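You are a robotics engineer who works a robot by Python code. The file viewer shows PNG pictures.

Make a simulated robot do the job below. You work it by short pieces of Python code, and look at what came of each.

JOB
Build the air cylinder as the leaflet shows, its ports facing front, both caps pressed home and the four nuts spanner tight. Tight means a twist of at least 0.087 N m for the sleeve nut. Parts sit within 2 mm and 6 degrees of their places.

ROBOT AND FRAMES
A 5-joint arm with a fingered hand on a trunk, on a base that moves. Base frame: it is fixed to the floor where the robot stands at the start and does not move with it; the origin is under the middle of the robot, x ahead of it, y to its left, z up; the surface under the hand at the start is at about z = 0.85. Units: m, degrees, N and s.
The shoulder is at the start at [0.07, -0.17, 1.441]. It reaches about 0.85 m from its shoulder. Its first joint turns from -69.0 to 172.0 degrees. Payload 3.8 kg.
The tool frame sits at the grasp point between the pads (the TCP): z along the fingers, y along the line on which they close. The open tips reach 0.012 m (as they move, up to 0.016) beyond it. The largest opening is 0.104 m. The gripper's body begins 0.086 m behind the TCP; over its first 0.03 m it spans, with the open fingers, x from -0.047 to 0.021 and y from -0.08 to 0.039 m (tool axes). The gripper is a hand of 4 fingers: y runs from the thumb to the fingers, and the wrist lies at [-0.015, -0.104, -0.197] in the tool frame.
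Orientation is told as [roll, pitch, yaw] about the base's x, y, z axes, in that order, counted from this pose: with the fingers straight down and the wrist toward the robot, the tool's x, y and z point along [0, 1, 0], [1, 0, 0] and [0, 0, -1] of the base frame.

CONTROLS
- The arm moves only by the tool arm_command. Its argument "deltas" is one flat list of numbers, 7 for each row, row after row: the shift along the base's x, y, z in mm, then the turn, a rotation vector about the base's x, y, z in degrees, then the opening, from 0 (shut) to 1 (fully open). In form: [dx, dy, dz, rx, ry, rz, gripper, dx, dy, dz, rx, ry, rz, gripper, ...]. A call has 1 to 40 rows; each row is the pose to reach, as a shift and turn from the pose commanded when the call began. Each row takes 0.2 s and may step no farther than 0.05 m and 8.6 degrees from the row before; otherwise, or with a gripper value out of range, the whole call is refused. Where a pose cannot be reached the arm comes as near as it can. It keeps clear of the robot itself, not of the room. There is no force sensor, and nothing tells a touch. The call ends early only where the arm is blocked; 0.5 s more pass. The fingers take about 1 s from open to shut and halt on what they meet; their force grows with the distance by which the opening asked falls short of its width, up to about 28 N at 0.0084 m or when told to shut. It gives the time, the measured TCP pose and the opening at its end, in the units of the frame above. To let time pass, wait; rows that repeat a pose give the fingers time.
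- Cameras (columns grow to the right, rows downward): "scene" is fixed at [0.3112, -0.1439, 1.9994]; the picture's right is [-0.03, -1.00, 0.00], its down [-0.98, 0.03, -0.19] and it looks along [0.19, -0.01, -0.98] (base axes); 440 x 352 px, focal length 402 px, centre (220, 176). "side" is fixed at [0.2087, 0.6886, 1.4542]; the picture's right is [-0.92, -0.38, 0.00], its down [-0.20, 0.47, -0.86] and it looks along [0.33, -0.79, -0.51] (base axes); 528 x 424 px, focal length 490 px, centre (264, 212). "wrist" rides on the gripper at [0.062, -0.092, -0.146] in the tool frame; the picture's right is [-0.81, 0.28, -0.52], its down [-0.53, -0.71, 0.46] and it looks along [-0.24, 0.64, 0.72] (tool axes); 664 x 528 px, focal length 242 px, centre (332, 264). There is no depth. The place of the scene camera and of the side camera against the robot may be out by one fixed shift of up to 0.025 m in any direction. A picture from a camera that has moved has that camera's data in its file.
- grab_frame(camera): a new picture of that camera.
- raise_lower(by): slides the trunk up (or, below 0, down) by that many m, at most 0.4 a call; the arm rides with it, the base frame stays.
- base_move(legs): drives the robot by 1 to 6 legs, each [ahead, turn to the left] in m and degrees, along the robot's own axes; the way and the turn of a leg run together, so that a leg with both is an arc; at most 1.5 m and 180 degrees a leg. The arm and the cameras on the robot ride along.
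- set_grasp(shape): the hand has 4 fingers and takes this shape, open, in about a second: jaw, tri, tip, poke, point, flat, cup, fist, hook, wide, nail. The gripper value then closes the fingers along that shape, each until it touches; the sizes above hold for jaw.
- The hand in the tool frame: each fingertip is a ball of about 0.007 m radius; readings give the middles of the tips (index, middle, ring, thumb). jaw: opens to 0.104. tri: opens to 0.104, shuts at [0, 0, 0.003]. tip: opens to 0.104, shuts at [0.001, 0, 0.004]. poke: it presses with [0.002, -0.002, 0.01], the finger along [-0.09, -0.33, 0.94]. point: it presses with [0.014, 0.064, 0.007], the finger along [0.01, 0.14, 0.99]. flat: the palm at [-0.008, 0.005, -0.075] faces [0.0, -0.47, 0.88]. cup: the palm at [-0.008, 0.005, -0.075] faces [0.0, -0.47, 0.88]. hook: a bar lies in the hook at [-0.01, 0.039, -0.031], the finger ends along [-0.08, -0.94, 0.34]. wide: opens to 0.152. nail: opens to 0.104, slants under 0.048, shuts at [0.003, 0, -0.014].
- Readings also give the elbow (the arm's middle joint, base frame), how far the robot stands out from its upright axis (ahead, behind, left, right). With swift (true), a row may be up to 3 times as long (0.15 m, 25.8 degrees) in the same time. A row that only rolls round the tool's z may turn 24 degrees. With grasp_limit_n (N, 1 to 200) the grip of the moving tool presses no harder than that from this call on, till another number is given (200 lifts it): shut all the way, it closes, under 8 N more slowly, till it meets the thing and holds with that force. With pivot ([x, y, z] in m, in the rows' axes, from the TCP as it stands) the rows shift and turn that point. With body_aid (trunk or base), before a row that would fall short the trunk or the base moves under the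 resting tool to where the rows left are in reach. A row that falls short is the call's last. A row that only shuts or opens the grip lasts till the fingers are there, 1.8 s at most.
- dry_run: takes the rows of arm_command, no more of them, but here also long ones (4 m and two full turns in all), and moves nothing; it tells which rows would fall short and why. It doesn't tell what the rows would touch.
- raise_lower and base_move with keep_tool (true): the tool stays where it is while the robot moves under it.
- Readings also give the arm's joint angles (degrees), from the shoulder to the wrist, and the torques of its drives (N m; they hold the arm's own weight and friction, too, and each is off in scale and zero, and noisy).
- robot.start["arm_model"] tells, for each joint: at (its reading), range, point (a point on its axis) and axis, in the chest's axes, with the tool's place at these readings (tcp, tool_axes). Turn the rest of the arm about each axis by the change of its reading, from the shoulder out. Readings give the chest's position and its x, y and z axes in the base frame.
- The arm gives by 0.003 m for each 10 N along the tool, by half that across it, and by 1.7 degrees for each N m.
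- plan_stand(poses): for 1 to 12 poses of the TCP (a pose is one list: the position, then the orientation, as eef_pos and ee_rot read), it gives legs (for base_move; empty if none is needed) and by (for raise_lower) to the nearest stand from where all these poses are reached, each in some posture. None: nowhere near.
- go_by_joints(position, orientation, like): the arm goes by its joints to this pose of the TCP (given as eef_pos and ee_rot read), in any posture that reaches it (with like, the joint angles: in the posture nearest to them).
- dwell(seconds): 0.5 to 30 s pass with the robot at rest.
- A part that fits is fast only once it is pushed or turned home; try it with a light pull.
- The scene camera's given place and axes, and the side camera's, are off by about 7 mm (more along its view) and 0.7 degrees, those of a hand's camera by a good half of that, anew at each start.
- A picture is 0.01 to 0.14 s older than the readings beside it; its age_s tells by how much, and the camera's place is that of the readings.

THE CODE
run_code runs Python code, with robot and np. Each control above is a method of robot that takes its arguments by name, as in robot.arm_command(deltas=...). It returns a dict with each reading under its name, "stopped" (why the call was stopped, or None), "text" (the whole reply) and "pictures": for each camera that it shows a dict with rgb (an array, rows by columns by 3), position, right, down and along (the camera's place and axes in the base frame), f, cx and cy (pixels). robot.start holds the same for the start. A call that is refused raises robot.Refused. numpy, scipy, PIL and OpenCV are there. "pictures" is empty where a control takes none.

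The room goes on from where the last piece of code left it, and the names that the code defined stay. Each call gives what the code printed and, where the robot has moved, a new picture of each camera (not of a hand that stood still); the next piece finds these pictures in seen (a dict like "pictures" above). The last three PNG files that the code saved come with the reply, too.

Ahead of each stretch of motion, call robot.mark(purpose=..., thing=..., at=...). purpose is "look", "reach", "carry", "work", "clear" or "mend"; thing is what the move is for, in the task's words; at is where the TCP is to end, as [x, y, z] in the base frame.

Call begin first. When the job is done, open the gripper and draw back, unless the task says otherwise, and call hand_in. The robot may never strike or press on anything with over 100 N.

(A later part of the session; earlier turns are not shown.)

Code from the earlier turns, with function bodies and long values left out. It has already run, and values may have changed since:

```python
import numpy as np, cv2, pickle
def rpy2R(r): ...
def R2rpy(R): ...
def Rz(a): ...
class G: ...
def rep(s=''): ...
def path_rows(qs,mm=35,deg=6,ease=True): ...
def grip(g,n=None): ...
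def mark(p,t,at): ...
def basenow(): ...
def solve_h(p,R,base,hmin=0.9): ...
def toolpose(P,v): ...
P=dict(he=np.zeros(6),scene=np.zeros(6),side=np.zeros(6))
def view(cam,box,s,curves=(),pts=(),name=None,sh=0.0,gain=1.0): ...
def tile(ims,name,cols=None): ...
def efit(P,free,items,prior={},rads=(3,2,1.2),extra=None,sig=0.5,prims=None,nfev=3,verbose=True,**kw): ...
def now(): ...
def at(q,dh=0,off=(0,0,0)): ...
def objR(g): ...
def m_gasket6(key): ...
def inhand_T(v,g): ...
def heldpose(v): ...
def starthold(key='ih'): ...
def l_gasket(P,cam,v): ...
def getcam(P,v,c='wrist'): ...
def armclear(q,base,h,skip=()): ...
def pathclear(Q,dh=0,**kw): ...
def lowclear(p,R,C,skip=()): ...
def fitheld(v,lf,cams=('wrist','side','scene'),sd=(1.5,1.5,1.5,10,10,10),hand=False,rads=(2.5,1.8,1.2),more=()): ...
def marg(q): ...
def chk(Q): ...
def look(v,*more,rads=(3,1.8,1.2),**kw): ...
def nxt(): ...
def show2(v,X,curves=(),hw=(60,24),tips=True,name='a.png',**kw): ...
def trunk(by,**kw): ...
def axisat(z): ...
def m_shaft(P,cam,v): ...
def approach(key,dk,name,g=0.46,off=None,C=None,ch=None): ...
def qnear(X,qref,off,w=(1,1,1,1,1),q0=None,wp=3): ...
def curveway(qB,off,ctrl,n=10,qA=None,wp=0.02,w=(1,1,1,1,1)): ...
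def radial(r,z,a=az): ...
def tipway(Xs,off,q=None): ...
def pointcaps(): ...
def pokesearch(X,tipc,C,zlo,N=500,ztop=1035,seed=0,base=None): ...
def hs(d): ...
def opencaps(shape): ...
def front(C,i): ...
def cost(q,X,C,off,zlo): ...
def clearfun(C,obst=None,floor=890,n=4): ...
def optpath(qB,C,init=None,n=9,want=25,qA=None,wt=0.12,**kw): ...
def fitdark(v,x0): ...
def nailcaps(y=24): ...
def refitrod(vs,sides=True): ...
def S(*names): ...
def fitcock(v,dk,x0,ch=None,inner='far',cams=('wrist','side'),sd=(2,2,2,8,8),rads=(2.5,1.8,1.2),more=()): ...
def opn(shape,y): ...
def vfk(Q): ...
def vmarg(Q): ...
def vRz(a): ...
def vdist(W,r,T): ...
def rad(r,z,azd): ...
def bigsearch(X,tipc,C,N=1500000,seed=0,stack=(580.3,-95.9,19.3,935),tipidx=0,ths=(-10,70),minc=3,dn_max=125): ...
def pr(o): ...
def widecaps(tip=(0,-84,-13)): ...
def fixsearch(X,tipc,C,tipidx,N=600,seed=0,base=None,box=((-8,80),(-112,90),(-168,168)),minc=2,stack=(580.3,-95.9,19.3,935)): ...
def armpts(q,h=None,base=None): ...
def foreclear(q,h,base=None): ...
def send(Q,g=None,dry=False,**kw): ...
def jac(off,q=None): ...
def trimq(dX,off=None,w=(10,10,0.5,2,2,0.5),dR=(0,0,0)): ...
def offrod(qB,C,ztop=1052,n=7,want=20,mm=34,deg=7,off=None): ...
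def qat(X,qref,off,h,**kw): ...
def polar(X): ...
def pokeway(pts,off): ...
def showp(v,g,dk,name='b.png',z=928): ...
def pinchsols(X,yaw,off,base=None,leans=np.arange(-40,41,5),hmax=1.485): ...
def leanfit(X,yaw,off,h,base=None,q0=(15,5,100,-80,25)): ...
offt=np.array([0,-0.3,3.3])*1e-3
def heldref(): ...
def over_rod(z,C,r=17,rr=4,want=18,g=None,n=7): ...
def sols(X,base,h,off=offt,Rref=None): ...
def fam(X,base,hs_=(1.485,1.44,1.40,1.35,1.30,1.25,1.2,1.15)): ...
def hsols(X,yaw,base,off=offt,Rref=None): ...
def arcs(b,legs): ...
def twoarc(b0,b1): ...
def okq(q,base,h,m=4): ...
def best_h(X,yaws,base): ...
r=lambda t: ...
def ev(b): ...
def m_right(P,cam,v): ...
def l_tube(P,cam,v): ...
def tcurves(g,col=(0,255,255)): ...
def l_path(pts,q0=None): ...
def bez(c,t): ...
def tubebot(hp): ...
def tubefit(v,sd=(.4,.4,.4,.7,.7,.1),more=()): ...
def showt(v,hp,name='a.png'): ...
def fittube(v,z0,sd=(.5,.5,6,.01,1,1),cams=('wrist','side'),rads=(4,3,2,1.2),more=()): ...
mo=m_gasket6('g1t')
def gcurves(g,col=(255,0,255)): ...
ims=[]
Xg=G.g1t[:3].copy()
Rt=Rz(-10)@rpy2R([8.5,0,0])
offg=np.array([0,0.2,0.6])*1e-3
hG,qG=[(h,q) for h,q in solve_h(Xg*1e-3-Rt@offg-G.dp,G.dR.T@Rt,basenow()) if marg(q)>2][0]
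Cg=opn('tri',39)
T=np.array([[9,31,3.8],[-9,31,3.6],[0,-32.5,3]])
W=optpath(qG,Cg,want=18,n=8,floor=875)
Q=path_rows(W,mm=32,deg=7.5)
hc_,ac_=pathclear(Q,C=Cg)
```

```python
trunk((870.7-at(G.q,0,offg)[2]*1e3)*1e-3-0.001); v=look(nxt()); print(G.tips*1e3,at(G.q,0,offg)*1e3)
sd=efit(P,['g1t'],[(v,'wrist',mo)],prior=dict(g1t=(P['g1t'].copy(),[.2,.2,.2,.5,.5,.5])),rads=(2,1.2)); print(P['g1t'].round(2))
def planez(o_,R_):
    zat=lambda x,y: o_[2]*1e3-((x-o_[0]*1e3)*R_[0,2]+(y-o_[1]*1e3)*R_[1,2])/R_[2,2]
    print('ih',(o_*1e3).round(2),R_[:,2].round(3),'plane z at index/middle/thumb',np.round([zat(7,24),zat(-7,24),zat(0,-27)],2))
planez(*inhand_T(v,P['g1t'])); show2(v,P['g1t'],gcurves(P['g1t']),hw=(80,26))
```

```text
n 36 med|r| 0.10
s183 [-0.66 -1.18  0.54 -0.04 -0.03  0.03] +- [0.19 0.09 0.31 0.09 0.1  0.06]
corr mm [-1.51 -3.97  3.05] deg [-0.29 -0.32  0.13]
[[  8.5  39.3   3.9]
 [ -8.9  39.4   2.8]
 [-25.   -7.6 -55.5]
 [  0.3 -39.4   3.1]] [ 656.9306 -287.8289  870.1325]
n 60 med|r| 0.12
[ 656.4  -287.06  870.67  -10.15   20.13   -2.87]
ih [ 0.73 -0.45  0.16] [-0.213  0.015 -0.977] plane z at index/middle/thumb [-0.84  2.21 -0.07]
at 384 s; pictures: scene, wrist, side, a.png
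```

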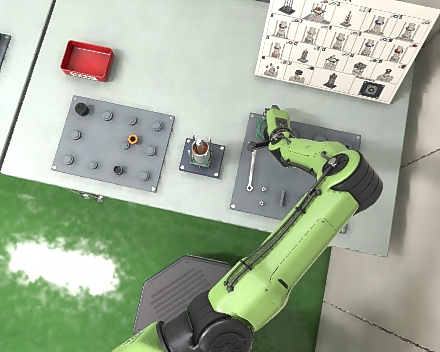

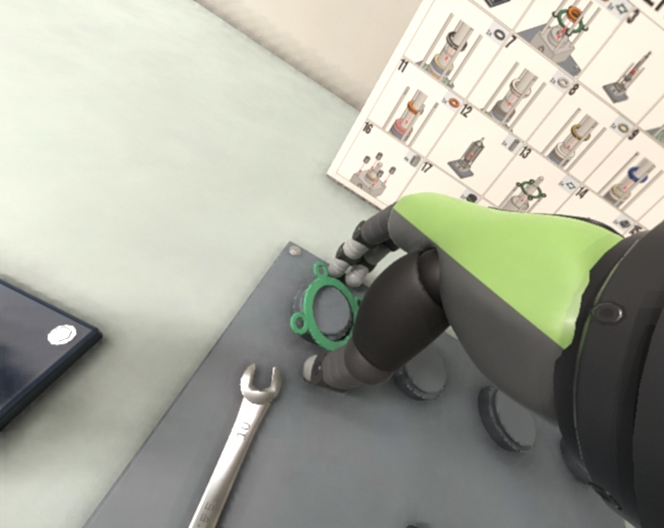

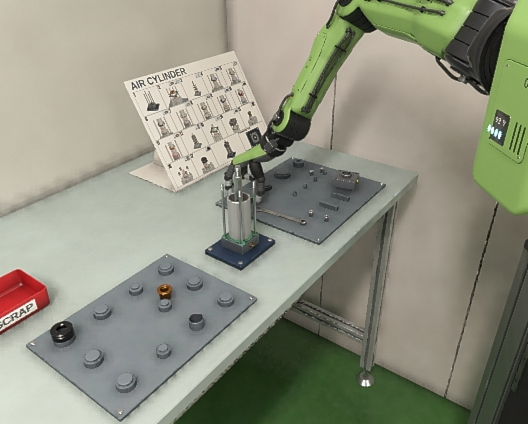

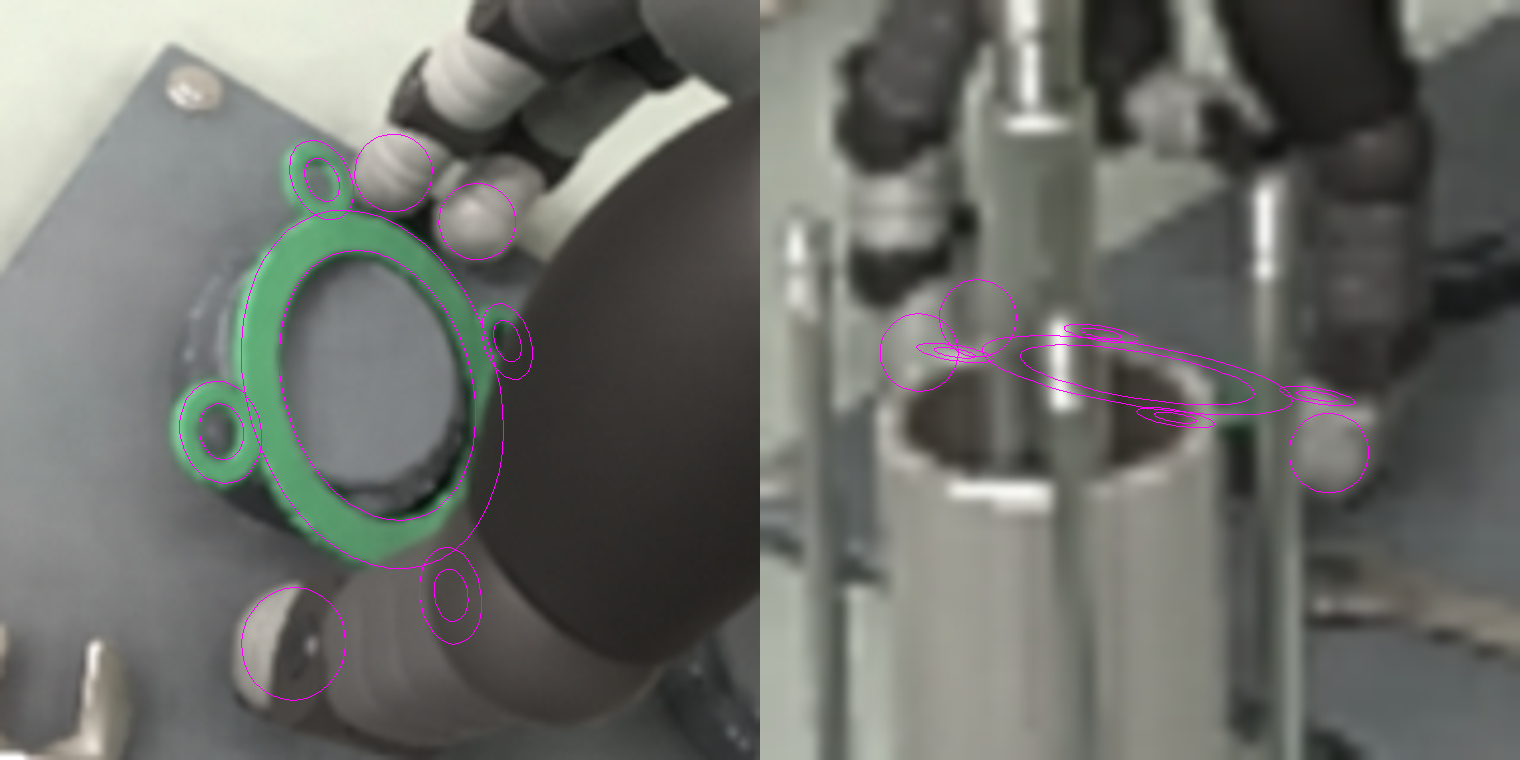

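```python
grip(0.42,2.5); v=look(nxt()); print(G.tips*1e3,G.w)
G.ho,G.hR=inhand_T(v,P['g1t']); starthold(); fitheld(v,l_gasket,cams=('wrist',),sd=(1.5,1.5,1.5,5,5,4)); hp=heldpose(v); planez(G.ho,G.hR)
show2(v,hp,gcurves(hp),hw=(80,26),tips=False,name='b.png')
```

```text
n 34 med|r| 0.07
s184 [-0.38 -0.82  0.39 -0.02 -0.02  0.02] +- [0.19 0.09 0.37 0.09 0.1  0.06]
corr mm [-0.8  -3.42  3.36] deg [-0.28 -0.4   0.22]
[[  9.4  30.3   3.6]
 [ -8.8  32.5   3.3]
 [-24.3  -6.6 -59.6]
 [  0.3 -33.1   3.5]] 0.0485
n 64 med|r| 0.15
ih [ 0.35 -0.38 -0.51  2.    0.64 -2.25] +- [0.23 0.45 0.69 0.41 0.38 0.18] pose [ 657.1 -287.   871.6   -7.9   21.1   -0.5]
ih [ 0.35 -0.38 -0.51] [-0.222  0.058 -0.973] plane z at index/middle/thumb [-0.58  2.61 -2.02]
at 385 s; pictures: scene, wrist, side, b.png
```

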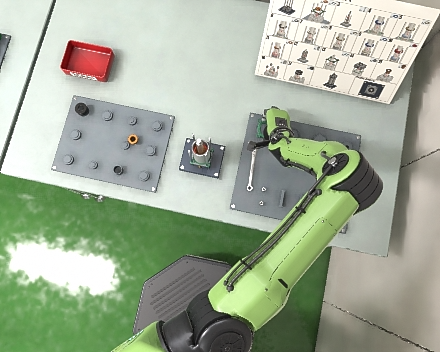

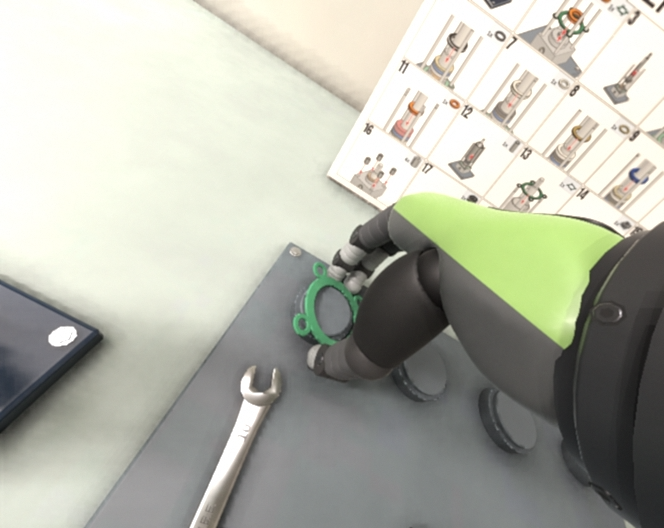

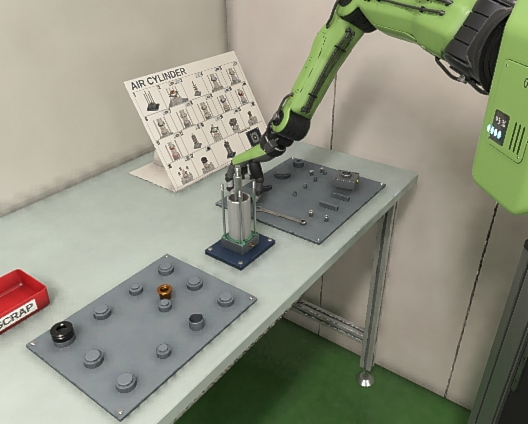

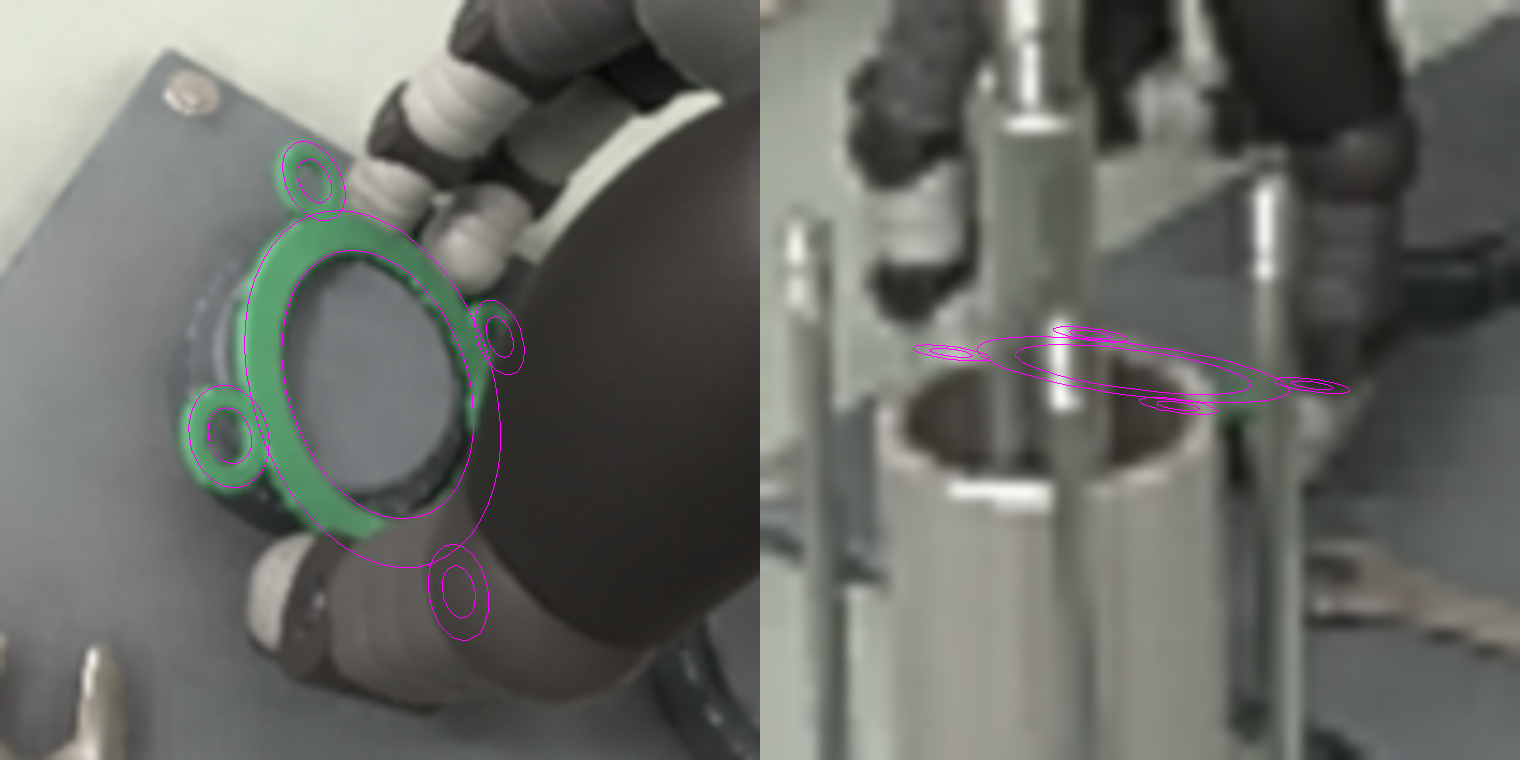

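```python
mark('carry','green gasket',[0.58,-0.096,0.99]); trunk(0.022); v=look(nxt()); print(G.tips*1e3,G.w); fitheld(v,l_gasket,cams=('wrist',),sd=(1.5,1.5,2,8,8,4)); hp=heldpose(v); G.vup=v; planez(G.ho,G.hR)
show2(v,hp,gcurves(hp),hw=(80,26),tips=False)
```

```text
n 43 med|r| 0.04
s185 [-0.78  0.11  0.09  0.02  0.01  0.  ] +- [0.18 0.1  0.29 0.08 0.1  0.05]
corr mm [-2.09 -4.19  1.85] deg [-0.16  0.07  0.13]
[[  8.7  29.    4.4]
 [ -8.6  31.    3.8]
 [-25.3  -6.1 -60.1]
 [ -0.1 -31.8   3. ]] 0.0473
n 66 med|r| 0.22
ih [ 0.34 -0.56 -1.11  3.32  5.55 -1.18] +- [0.25 0.49 0.73 0.39 0.35 0.19] pose [ 655.6 -287.8  892.7   -9.2   26.3    0.2]
ih [ 0.34 -0.56 -1.11] [-0.305  0.076 -0.949] plane z at index/middle/thumb [-1.27  3.23 -3.13]
at 386 s; pictures: scene, wrist, side, a.png
```

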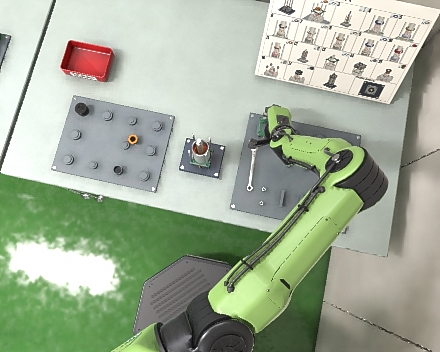

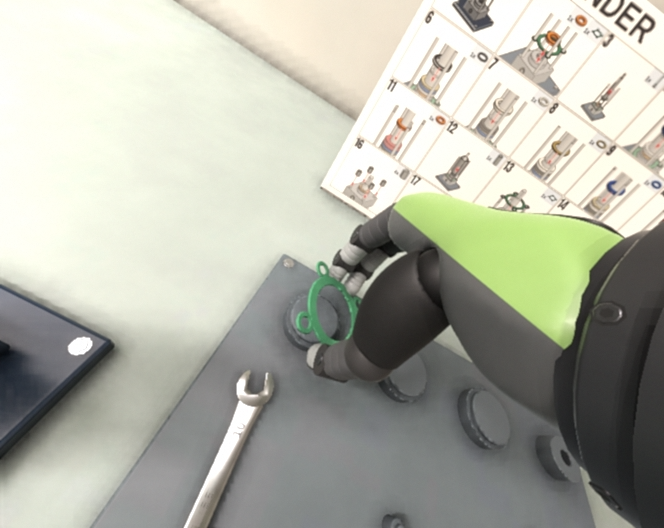

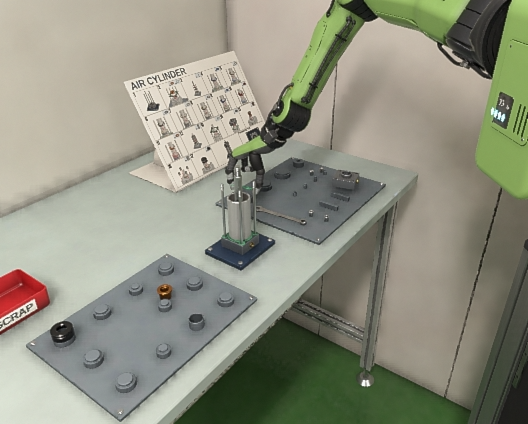

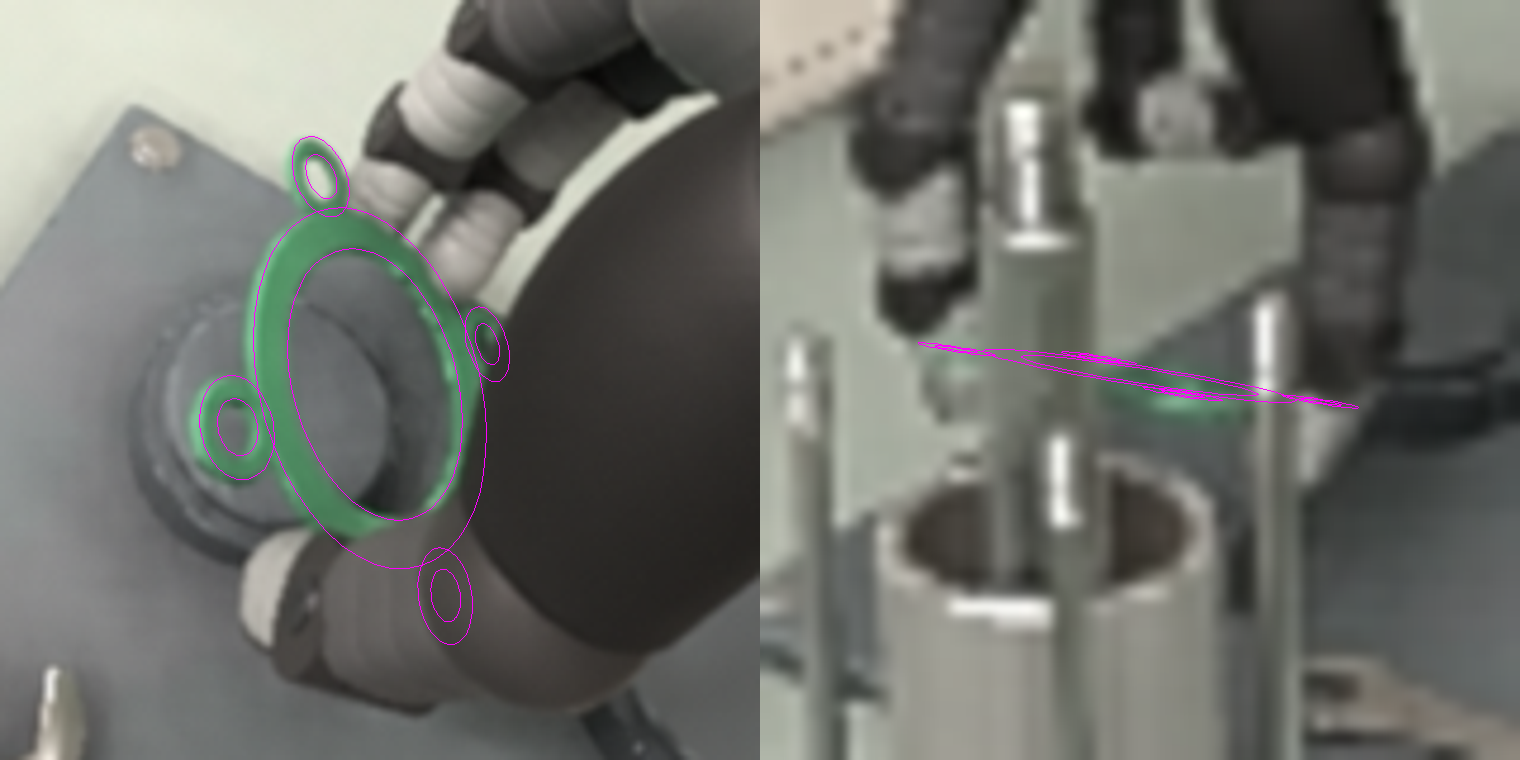

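```python
def objsols(X,yaw,base,tilt=(0,0),hr=(1.0,1.53)):
    R=objR([0,0,0,yaw,*tilt])@G.hR.T; return [(h,q,R) for h,q in solve_h(np.array(X)*1e-3-R@G.ho-G.dp,G.dR.T@R,np.array(base,float)) if marg(q)>0 and hr[0]<h<hr[1]]
for th in (20,24,28,31.55,35,39,44):
  b=np.r_[basenow()[:2],th]
  for yaw in (-14.1,75.9,165.9,-104.1):
    for h,q,R in objsols(axisat(1057),yaw,b): print(th,yaw,round(h,3),q.round(0),'m%.0f'%marg(q),R2rpy(R).round(0),armclear(q,b,h,skip=('cage',)))
```

```text
20 75.9 1.226 [-25. 134. 123.   2.  87.] m13 [-18.  -4.  76.] (254, 'upper', 'wall')
24 75.9 1.31 [-35. 122. 123.  -7.  76.] m21 [-18.  -4.  76.] (244, 'upper', 'wall')
28 75.9 1.363 [-41. 112. 121. -10.  67.] m23 [-18.  -4.  76.] (237, 'upper', 'wall')
31.55 75.9 1.402 [-44. 103. 119. -12.  61.] m22 [-18.  -4.  76.] (233, 'upper', 'wall')
31.55 165.9 1.317 [-54. 135.  82.  74.  10.] m12 [-18.  -4. 166.] (284, 'wrist', 'table')
31.55 165.9 1.058 [-26. 140.  73. 103.  29.] m7 [-18.  -4. 166.] (223, 'upper', 'table')
35 75.9 1.435 [-46.  95. 116. -11.  55.] m20 [-18.  -4.  76.] (232, 'upper', 'wall')
35 165.9 1.369 [-61. 130.  80.  70.   6.] m5 [-18.  -4. 166.] (284, 'wrist', 'table')
39 75.9 1.472 [-47.  86. 112. -10.  49.] m19 [-18.  -4.  76.] (233, 'upper', 'wall')
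39 165.9 1.407 [-65. 125.  78.  68.   3.] m1 [-18.  -4. 166.] (284, 'wrist', 'table')
44 -14.1 1.404 [  -6.   45.  127. -114.   61.] m1 [-18.  -4. -14.] (237, 'upper', 'table')
at 386 s; pictures: none, as the robot has not moved
```

```python
for n in ['send','path_rows','grip','trunk','mark','rep','now','at','plan','planobj','nudge','levelR','heldref','levelway','heldat','fitheld','heldpose','planez','look']:
    try: S(n)
    except Exception as e: print(n,e)
```

```text
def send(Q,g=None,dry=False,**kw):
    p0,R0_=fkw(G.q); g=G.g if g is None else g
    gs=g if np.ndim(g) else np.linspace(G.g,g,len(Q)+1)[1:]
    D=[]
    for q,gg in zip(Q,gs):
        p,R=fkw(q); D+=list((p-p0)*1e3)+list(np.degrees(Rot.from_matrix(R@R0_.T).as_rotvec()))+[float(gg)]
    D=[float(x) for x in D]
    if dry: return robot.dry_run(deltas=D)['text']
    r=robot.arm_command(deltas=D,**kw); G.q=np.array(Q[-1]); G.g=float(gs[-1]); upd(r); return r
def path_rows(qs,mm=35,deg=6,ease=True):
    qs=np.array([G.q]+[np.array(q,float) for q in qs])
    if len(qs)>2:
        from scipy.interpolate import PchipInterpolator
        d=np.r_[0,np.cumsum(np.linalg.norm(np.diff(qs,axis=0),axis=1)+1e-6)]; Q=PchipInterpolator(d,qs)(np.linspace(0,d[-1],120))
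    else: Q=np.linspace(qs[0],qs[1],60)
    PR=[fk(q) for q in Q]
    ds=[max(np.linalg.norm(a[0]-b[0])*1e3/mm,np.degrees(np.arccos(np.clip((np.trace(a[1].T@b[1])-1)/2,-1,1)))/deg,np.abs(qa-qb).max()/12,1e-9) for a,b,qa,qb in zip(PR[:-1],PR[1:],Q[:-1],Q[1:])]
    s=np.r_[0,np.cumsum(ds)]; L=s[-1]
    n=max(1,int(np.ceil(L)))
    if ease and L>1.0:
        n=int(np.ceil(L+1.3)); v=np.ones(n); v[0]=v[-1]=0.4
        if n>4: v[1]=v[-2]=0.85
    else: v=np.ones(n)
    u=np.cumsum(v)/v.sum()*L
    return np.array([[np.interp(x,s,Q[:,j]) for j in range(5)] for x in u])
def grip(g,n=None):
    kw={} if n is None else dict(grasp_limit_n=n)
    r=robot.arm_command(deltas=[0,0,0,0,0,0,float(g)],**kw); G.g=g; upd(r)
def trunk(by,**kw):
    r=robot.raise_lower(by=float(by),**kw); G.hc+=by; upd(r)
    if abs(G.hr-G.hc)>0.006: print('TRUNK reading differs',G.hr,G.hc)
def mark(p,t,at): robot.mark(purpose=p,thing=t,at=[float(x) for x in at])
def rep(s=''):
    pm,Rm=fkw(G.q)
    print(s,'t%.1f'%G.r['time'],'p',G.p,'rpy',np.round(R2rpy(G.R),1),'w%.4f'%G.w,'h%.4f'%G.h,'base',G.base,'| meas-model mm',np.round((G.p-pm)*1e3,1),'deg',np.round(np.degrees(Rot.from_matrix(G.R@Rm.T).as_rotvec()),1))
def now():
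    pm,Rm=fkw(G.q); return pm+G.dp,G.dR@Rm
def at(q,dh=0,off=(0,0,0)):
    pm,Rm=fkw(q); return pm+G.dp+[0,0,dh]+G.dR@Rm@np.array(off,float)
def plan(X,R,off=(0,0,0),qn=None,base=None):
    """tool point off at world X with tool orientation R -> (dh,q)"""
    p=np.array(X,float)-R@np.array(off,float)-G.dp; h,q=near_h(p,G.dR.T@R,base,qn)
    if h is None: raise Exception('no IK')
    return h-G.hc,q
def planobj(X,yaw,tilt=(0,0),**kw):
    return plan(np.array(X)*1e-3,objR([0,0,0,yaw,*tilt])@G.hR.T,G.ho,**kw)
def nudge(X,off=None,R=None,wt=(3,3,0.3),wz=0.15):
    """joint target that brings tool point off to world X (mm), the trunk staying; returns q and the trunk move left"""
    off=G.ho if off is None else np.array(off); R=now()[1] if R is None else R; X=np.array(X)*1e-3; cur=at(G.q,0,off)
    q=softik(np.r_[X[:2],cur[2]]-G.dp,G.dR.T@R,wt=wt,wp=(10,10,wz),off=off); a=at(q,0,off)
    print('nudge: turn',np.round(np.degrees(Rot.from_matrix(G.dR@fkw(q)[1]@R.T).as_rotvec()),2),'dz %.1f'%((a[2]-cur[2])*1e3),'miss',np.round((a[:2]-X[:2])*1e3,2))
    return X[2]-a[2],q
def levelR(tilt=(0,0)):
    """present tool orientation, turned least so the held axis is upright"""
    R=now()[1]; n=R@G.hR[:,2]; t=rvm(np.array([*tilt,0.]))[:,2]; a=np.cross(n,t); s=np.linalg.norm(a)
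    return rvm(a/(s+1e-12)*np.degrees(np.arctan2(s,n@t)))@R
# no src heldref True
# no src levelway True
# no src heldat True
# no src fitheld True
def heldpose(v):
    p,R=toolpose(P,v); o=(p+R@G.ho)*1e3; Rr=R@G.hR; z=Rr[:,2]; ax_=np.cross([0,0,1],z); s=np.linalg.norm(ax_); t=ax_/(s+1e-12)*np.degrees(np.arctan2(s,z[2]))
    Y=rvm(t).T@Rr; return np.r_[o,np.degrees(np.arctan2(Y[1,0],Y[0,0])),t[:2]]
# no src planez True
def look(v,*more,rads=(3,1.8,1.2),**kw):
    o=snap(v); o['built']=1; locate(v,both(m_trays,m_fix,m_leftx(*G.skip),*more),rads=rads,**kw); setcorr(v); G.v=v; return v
at 386 s; pictures: none, as the robot has not moved
```

```python
import glob,re,inspect
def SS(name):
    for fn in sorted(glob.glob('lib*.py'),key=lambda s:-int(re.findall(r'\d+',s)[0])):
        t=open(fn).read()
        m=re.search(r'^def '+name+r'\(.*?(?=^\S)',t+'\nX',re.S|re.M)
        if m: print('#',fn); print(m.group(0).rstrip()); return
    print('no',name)
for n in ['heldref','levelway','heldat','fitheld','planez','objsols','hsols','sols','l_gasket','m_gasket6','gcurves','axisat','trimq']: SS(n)
```

```text
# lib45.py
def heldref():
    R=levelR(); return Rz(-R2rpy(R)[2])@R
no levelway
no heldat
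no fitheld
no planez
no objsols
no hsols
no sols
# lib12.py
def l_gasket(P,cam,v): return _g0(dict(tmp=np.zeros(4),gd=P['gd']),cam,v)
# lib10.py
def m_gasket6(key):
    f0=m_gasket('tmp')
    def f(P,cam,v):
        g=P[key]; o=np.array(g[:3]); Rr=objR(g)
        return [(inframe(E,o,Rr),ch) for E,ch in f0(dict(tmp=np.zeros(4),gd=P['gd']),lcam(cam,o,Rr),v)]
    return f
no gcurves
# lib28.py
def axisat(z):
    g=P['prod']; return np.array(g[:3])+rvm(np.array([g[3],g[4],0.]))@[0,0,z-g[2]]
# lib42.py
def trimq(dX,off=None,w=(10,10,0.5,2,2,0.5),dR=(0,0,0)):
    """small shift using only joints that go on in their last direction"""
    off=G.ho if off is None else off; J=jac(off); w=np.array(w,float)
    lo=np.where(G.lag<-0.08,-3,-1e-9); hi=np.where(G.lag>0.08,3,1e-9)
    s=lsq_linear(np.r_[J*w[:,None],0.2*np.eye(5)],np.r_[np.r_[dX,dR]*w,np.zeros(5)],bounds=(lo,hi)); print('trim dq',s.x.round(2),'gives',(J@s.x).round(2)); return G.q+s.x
at 386 s; pictures: none, as the robot has not moved
```

```python
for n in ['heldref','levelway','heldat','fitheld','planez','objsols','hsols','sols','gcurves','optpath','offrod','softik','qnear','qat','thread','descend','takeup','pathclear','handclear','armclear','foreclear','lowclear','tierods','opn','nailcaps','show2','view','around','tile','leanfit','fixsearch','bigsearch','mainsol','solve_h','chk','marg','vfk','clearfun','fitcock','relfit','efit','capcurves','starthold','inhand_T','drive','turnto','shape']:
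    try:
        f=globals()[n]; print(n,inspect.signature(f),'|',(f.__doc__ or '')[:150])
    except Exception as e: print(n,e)
print(G.q,G.hc,G.h,G.base,G.g,G.ho,G.hR)
print({k:np.round(v,2) for k,v in P.items() if np.size(v)<12 and not k.startswith('s')})
```

```text
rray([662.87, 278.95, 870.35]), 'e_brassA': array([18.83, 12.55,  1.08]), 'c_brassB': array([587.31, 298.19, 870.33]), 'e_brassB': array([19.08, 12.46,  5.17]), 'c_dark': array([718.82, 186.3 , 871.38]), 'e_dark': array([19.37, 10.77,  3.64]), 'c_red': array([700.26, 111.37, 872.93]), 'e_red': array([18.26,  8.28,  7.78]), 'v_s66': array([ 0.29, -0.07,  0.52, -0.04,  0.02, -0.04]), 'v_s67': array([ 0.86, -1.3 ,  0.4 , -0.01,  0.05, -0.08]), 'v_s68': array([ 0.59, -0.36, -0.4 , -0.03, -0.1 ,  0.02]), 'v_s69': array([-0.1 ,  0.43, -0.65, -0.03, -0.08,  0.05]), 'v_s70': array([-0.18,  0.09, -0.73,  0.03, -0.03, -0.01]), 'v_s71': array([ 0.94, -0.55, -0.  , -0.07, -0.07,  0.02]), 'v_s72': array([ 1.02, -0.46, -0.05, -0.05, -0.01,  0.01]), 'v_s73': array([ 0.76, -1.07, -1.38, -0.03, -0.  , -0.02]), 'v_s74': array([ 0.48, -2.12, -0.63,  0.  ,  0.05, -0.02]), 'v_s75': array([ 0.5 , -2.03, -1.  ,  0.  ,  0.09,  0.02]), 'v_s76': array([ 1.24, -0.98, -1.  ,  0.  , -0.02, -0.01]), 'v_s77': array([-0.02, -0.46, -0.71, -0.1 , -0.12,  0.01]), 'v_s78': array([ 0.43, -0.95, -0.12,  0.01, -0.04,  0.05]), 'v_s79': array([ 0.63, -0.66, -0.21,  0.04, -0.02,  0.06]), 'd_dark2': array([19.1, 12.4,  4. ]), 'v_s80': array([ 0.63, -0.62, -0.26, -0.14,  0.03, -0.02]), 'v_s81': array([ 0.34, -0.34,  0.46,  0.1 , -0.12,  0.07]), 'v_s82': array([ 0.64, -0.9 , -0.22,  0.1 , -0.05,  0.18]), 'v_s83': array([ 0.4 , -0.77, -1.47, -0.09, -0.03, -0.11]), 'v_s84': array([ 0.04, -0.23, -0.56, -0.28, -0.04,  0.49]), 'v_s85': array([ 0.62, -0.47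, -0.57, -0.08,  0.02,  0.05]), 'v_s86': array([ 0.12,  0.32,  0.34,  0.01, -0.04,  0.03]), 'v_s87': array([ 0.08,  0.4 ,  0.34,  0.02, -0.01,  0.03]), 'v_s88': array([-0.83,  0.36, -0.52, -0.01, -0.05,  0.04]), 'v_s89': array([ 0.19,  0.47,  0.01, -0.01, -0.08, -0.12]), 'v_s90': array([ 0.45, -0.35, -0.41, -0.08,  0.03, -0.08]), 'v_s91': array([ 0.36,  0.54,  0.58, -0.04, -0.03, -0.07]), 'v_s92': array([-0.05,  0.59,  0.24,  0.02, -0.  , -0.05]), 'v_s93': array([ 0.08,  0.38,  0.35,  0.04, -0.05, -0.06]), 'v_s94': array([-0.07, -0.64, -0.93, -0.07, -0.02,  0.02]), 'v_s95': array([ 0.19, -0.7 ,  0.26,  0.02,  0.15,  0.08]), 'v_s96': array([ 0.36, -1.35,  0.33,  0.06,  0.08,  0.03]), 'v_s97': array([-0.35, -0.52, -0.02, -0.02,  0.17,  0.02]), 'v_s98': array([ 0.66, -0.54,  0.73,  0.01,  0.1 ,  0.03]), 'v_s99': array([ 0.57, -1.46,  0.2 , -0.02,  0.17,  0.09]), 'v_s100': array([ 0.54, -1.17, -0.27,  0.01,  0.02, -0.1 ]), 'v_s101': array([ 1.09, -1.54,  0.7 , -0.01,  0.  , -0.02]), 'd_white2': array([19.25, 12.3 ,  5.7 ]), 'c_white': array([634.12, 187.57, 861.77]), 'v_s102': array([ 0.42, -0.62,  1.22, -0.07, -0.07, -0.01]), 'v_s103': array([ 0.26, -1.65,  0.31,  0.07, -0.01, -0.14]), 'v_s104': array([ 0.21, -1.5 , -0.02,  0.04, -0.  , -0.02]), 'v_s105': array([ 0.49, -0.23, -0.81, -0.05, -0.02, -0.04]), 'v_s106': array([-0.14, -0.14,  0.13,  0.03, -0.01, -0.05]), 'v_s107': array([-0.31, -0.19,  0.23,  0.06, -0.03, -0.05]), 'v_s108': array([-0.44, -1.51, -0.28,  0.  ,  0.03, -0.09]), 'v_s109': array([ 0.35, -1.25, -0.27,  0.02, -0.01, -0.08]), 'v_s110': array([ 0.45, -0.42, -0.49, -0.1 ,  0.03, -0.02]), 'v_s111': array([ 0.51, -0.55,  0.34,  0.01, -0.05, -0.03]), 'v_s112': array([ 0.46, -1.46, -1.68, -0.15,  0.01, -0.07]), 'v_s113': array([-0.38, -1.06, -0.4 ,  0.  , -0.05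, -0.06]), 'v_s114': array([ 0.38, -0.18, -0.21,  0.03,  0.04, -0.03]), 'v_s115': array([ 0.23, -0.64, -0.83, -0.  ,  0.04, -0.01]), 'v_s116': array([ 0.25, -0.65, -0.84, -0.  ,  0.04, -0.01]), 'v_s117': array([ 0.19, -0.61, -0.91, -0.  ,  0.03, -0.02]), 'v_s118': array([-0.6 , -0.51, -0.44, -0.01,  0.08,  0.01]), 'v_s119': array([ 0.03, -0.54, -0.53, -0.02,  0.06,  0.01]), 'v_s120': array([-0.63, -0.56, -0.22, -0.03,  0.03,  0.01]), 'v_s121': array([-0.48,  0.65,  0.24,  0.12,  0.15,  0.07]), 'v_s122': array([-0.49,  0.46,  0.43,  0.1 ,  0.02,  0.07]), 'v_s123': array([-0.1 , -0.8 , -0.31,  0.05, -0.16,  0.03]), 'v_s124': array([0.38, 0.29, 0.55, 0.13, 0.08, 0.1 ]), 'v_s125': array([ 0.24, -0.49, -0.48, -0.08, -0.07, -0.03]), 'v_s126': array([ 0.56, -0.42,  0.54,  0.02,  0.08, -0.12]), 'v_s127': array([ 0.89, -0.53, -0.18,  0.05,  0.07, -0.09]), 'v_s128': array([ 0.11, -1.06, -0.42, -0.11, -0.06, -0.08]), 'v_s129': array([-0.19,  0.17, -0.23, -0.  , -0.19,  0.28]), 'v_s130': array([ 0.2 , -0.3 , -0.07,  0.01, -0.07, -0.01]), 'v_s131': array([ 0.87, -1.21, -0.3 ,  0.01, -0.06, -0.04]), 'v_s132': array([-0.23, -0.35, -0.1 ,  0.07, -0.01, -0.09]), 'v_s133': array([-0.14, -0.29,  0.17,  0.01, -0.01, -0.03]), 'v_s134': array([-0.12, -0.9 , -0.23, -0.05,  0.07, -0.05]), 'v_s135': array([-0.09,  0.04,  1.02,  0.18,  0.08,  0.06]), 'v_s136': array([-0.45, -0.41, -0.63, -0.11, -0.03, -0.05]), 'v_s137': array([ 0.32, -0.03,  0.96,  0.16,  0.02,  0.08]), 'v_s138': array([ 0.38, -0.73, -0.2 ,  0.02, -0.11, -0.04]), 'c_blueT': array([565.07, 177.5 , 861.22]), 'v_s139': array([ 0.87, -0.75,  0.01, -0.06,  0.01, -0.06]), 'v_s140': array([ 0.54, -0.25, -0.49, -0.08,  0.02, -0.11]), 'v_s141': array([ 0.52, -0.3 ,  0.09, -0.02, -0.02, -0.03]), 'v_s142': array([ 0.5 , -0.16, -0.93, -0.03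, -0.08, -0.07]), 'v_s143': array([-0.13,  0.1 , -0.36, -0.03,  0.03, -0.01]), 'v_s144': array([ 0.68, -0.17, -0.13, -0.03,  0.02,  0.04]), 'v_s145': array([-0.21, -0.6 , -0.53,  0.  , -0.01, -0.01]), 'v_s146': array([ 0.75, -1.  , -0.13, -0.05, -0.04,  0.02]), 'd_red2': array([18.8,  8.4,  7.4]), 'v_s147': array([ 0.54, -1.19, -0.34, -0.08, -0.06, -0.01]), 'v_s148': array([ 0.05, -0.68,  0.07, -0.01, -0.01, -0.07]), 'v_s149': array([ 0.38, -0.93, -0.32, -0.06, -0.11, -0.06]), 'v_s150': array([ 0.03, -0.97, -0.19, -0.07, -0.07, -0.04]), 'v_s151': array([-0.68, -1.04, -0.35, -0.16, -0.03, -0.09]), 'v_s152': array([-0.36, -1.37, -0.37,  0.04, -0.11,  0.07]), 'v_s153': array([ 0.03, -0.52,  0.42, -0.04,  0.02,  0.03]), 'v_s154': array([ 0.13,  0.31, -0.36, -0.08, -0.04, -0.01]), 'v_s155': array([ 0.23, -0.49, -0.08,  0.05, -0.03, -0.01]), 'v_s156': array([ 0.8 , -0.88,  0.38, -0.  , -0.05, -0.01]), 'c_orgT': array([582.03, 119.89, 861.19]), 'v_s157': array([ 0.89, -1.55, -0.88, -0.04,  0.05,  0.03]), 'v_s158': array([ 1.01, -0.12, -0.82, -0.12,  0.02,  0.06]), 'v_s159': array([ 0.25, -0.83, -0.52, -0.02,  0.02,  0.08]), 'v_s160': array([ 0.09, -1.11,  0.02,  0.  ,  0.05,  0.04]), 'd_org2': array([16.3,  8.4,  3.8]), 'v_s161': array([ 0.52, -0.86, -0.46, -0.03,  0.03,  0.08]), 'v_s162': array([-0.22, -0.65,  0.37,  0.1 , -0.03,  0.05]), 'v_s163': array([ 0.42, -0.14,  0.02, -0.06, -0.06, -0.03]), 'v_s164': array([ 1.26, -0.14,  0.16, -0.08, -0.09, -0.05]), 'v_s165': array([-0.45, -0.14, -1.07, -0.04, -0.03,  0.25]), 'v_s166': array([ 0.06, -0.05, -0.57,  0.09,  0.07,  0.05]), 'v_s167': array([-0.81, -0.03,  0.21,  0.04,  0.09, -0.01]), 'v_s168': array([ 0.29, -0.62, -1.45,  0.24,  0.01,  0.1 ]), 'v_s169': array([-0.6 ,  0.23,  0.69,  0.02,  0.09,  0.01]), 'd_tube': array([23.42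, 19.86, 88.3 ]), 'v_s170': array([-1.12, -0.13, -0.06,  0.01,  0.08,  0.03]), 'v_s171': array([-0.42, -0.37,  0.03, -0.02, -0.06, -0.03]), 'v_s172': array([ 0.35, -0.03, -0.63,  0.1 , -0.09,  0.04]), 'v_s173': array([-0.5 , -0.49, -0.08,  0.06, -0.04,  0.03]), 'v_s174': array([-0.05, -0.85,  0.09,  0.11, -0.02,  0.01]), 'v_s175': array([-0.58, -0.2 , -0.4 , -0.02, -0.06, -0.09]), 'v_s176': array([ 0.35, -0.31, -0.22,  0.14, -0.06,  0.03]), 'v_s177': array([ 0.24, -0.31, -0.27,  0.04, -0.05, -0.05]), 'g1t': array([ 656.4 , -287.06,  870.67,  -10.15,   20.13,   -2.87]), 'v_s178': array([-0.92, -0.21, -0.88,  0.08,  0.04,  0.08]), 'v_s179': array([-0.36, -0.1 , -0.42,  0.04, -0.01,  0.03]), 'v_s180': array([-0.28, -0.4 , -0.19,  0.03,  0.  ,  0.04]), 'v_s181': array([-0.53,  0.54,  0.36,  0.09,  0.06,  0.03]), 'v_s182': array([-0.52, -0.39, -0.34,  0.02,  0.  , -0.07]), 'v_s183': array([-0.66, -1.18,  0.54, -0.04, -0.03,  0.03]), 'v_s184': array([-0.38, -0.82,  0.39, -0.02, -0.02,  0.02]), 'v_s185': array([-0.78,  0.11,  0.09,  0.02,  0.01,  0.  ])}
at 386 s; pictures: none, as the robot has not moved
```

```python
v=G.vup
print(type(v), v if isinstance(v,str) else list(v.keys()))
from PIL import Image
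for c in ['scene','side','wrist']:
    r=robot.grab_frame(camera=c)
    im=Image.fromarray(r['pictures'][c]['rgb']); im=im.resize((im.width*2,im.height*2),Image.LANCZOS); im.save(c+'_now.png')
print(P['gd'],P['fx'],P['prod'])
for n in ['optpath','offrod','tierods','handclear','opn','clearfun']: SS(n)
```

```text
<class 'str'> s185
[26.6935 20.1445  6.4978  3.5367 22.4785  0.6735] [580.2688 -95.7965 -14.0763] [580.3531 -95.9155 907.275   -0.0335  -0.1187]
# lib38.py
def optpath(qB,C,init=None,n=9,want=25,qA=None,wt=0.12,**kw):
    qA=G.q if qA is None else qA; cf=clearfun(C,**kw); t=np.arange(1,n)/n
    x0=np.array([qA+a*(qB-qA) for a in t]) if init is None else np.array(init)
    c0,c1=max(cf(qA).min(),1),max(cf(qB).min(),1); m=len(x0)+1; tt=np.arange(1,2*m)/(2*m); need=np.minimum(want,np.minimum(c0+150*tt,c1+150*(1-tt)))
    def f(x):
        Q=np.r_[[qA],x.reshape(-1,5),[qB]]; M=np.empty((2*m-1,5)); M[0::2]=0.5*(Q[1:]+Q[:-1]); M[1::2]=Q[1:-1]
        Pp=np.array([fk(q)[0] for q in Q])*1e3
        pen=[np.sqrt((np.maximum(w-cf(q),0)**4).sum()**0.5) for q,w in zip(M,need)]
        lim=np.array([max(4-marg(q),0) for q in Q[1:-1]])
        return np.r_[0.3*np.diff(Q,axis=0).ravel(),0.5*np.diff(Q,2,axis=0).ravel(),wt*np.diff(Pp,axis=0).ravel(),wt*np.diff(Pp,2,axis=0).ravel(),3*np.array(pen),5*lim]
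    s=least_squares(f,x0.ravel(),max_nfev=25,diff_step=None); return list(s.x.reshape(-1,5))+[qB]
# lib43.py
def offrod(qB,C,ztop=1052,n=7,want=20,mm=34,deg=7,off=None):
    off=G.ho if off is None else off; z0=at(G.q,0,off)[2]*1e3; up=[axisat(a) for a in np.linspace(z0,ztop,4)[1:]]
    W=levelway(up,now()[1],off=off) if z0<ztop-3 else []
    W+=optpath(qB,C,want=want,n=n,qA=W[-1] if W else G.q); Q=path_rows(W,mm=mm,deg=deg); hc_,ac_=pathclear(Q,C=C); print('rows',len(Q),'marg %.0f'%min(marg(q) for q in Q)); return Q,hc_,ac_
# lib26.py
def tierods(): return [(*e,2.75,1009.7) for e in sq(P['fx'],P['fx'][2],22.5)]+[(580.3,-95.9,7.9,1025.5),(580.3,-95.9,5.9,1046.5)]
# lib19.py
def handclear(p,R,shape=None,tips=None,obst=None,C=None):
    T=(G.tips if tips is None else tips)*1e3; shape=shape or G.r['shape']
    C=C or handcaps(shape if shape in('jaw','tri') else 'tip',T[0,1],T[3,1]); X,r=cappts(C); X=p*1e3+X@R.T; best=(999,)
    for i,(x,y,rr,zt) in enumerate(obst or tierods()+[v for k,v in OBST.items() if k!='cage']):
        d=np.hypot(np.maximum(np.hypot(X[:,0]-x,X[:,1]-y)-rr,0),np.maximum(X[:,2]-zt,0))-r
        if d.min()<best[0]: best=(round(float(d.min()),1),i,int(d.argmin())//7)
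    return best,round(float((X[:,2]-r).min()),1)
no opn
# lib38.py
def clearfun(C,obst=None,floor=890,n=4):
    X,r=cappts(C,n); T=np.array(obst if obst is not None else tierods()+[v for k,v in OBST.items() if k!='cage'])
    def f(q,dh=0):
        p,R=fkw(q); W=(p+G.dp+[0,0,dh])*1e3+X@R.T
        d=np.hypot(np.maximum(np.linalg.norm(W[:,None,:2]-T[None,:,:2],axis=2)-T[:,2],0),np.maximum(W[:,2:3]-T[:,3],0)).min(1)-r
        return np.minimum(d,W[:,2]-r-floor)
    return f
at 386 s; pictures: scene_now.png, side_now.png, wrist_now.png
```

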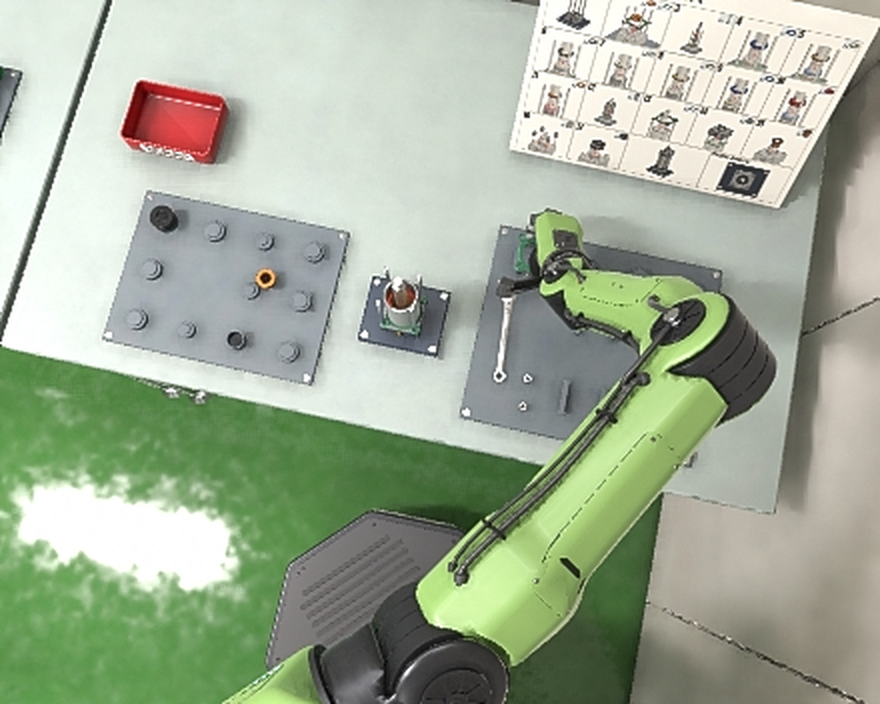

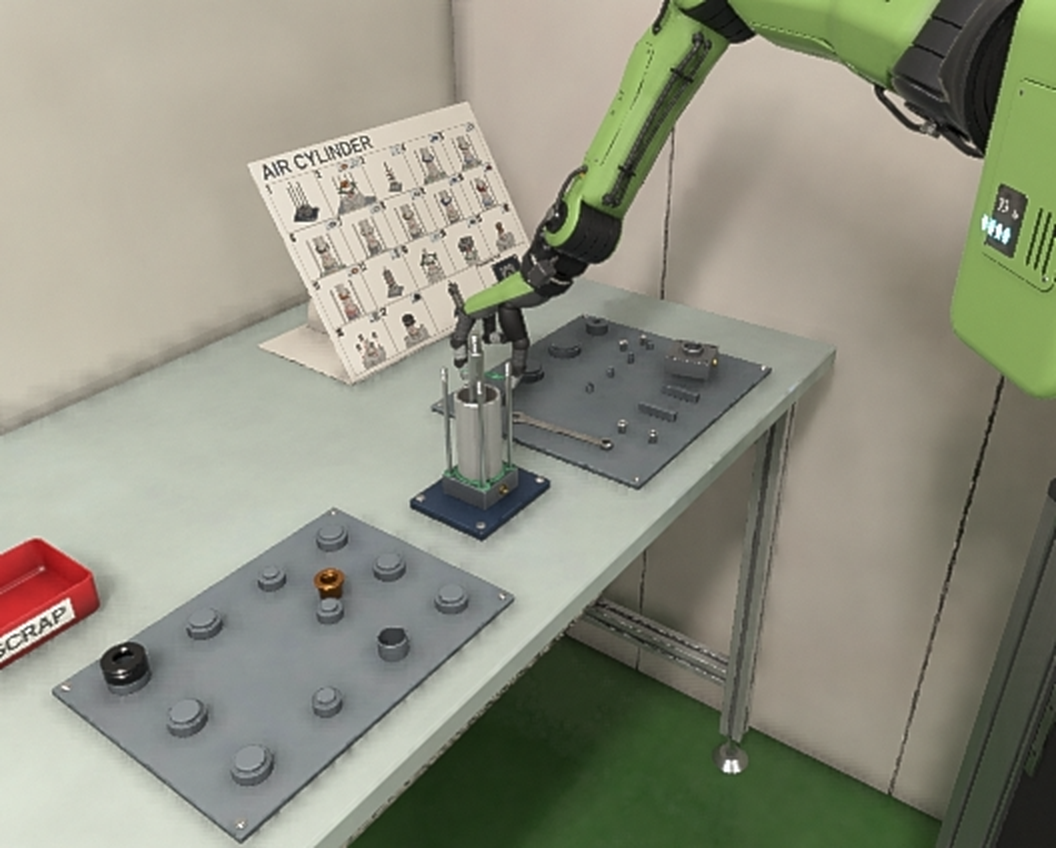

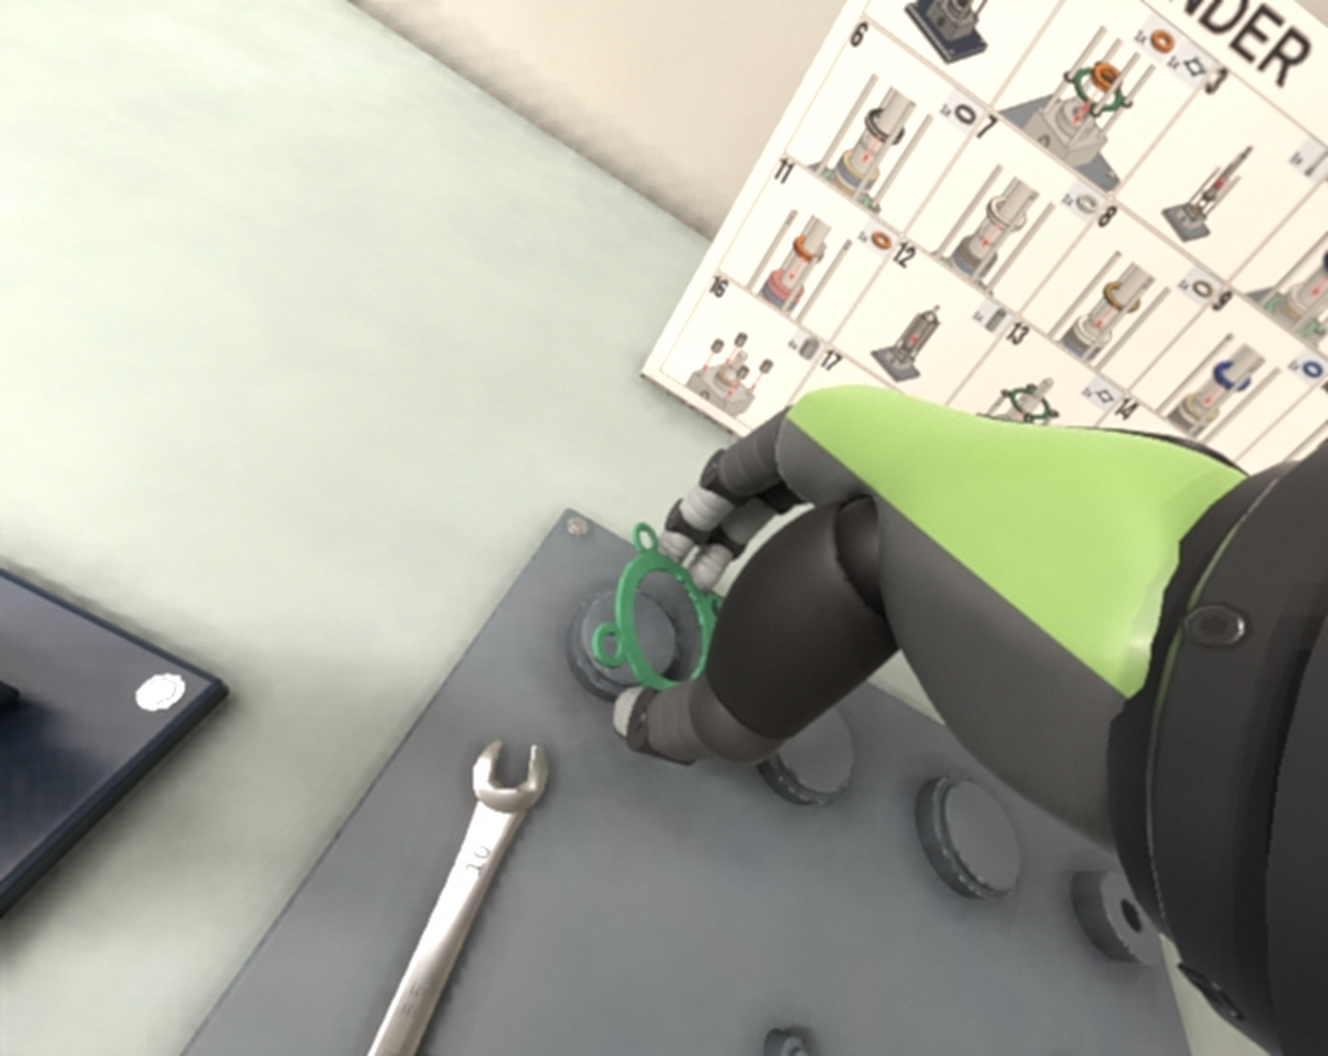

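```python
print(objsols(axisat(1057),75.9,basenow()))
mark('carry','gasket',axisat(1057)*1e-3)
grip(0.42,1.3)
trunk(1.402-G.hc); rep()
v=look(nxt(),m_shaft)
r=fitheld(v,l_gasket,cams=('wrist','side'),sd=(1.5,1.5,1.5,6,6,6))
print(r, G.ho*1e3,G.hR[:,2]); print(heldpose(v))
show2(v,heldpose(v)[:3],gcurves(heldpose(v)))
```

```text
[(np.float64(1.4018443189582486), array([-43.7681, 103.2717, 118.5877, -11.5085,  60.6553]), array([[-0.9179,  0.2419,  0.3147],
       [ 0.2536,  0.9673, -0.0037],
       [-0.3053,  0.0764, -0.9492]]))]
 t388.1 p [ 0.6572 -0.2871  0.9729] rpy [  8.    0.2 -10.1] w0.0475 h1.4020 base [ 0.0284 -0.0216 31.8   ] | meas-model mm [-1.  -3.2  0.3] deg [-0.2  0.   0.1]
n 84 med|r| 0.10
s186 [-0.62 -0.5   0.76 -0.04  0.    0.01] +- [0.2  0.14 0.18 0.05 0.08 0.03]
corr mm [-1.65 -3.6   1.5 ] deg [-0.16  0.04  0.13]
n 86 med|r| 0.27
ih [ 1.41 -3.16 -4.33  4.38  5.19 -1.48] +- [0.13 0.23 0.3  0.3  0.39 0.25] pose [ 653.6 -286.1  978.6   -8.9   26.1    1.3]
None [ 1.4139 -3.1601 -4.3265] [-0.2987  0.0956 -0.9495]
[ 653.5729 -286.1242  978.6354   -8.9426   26.1034    1.3213]
at 388 s; pictures: scene, wrist, side, a.png
```

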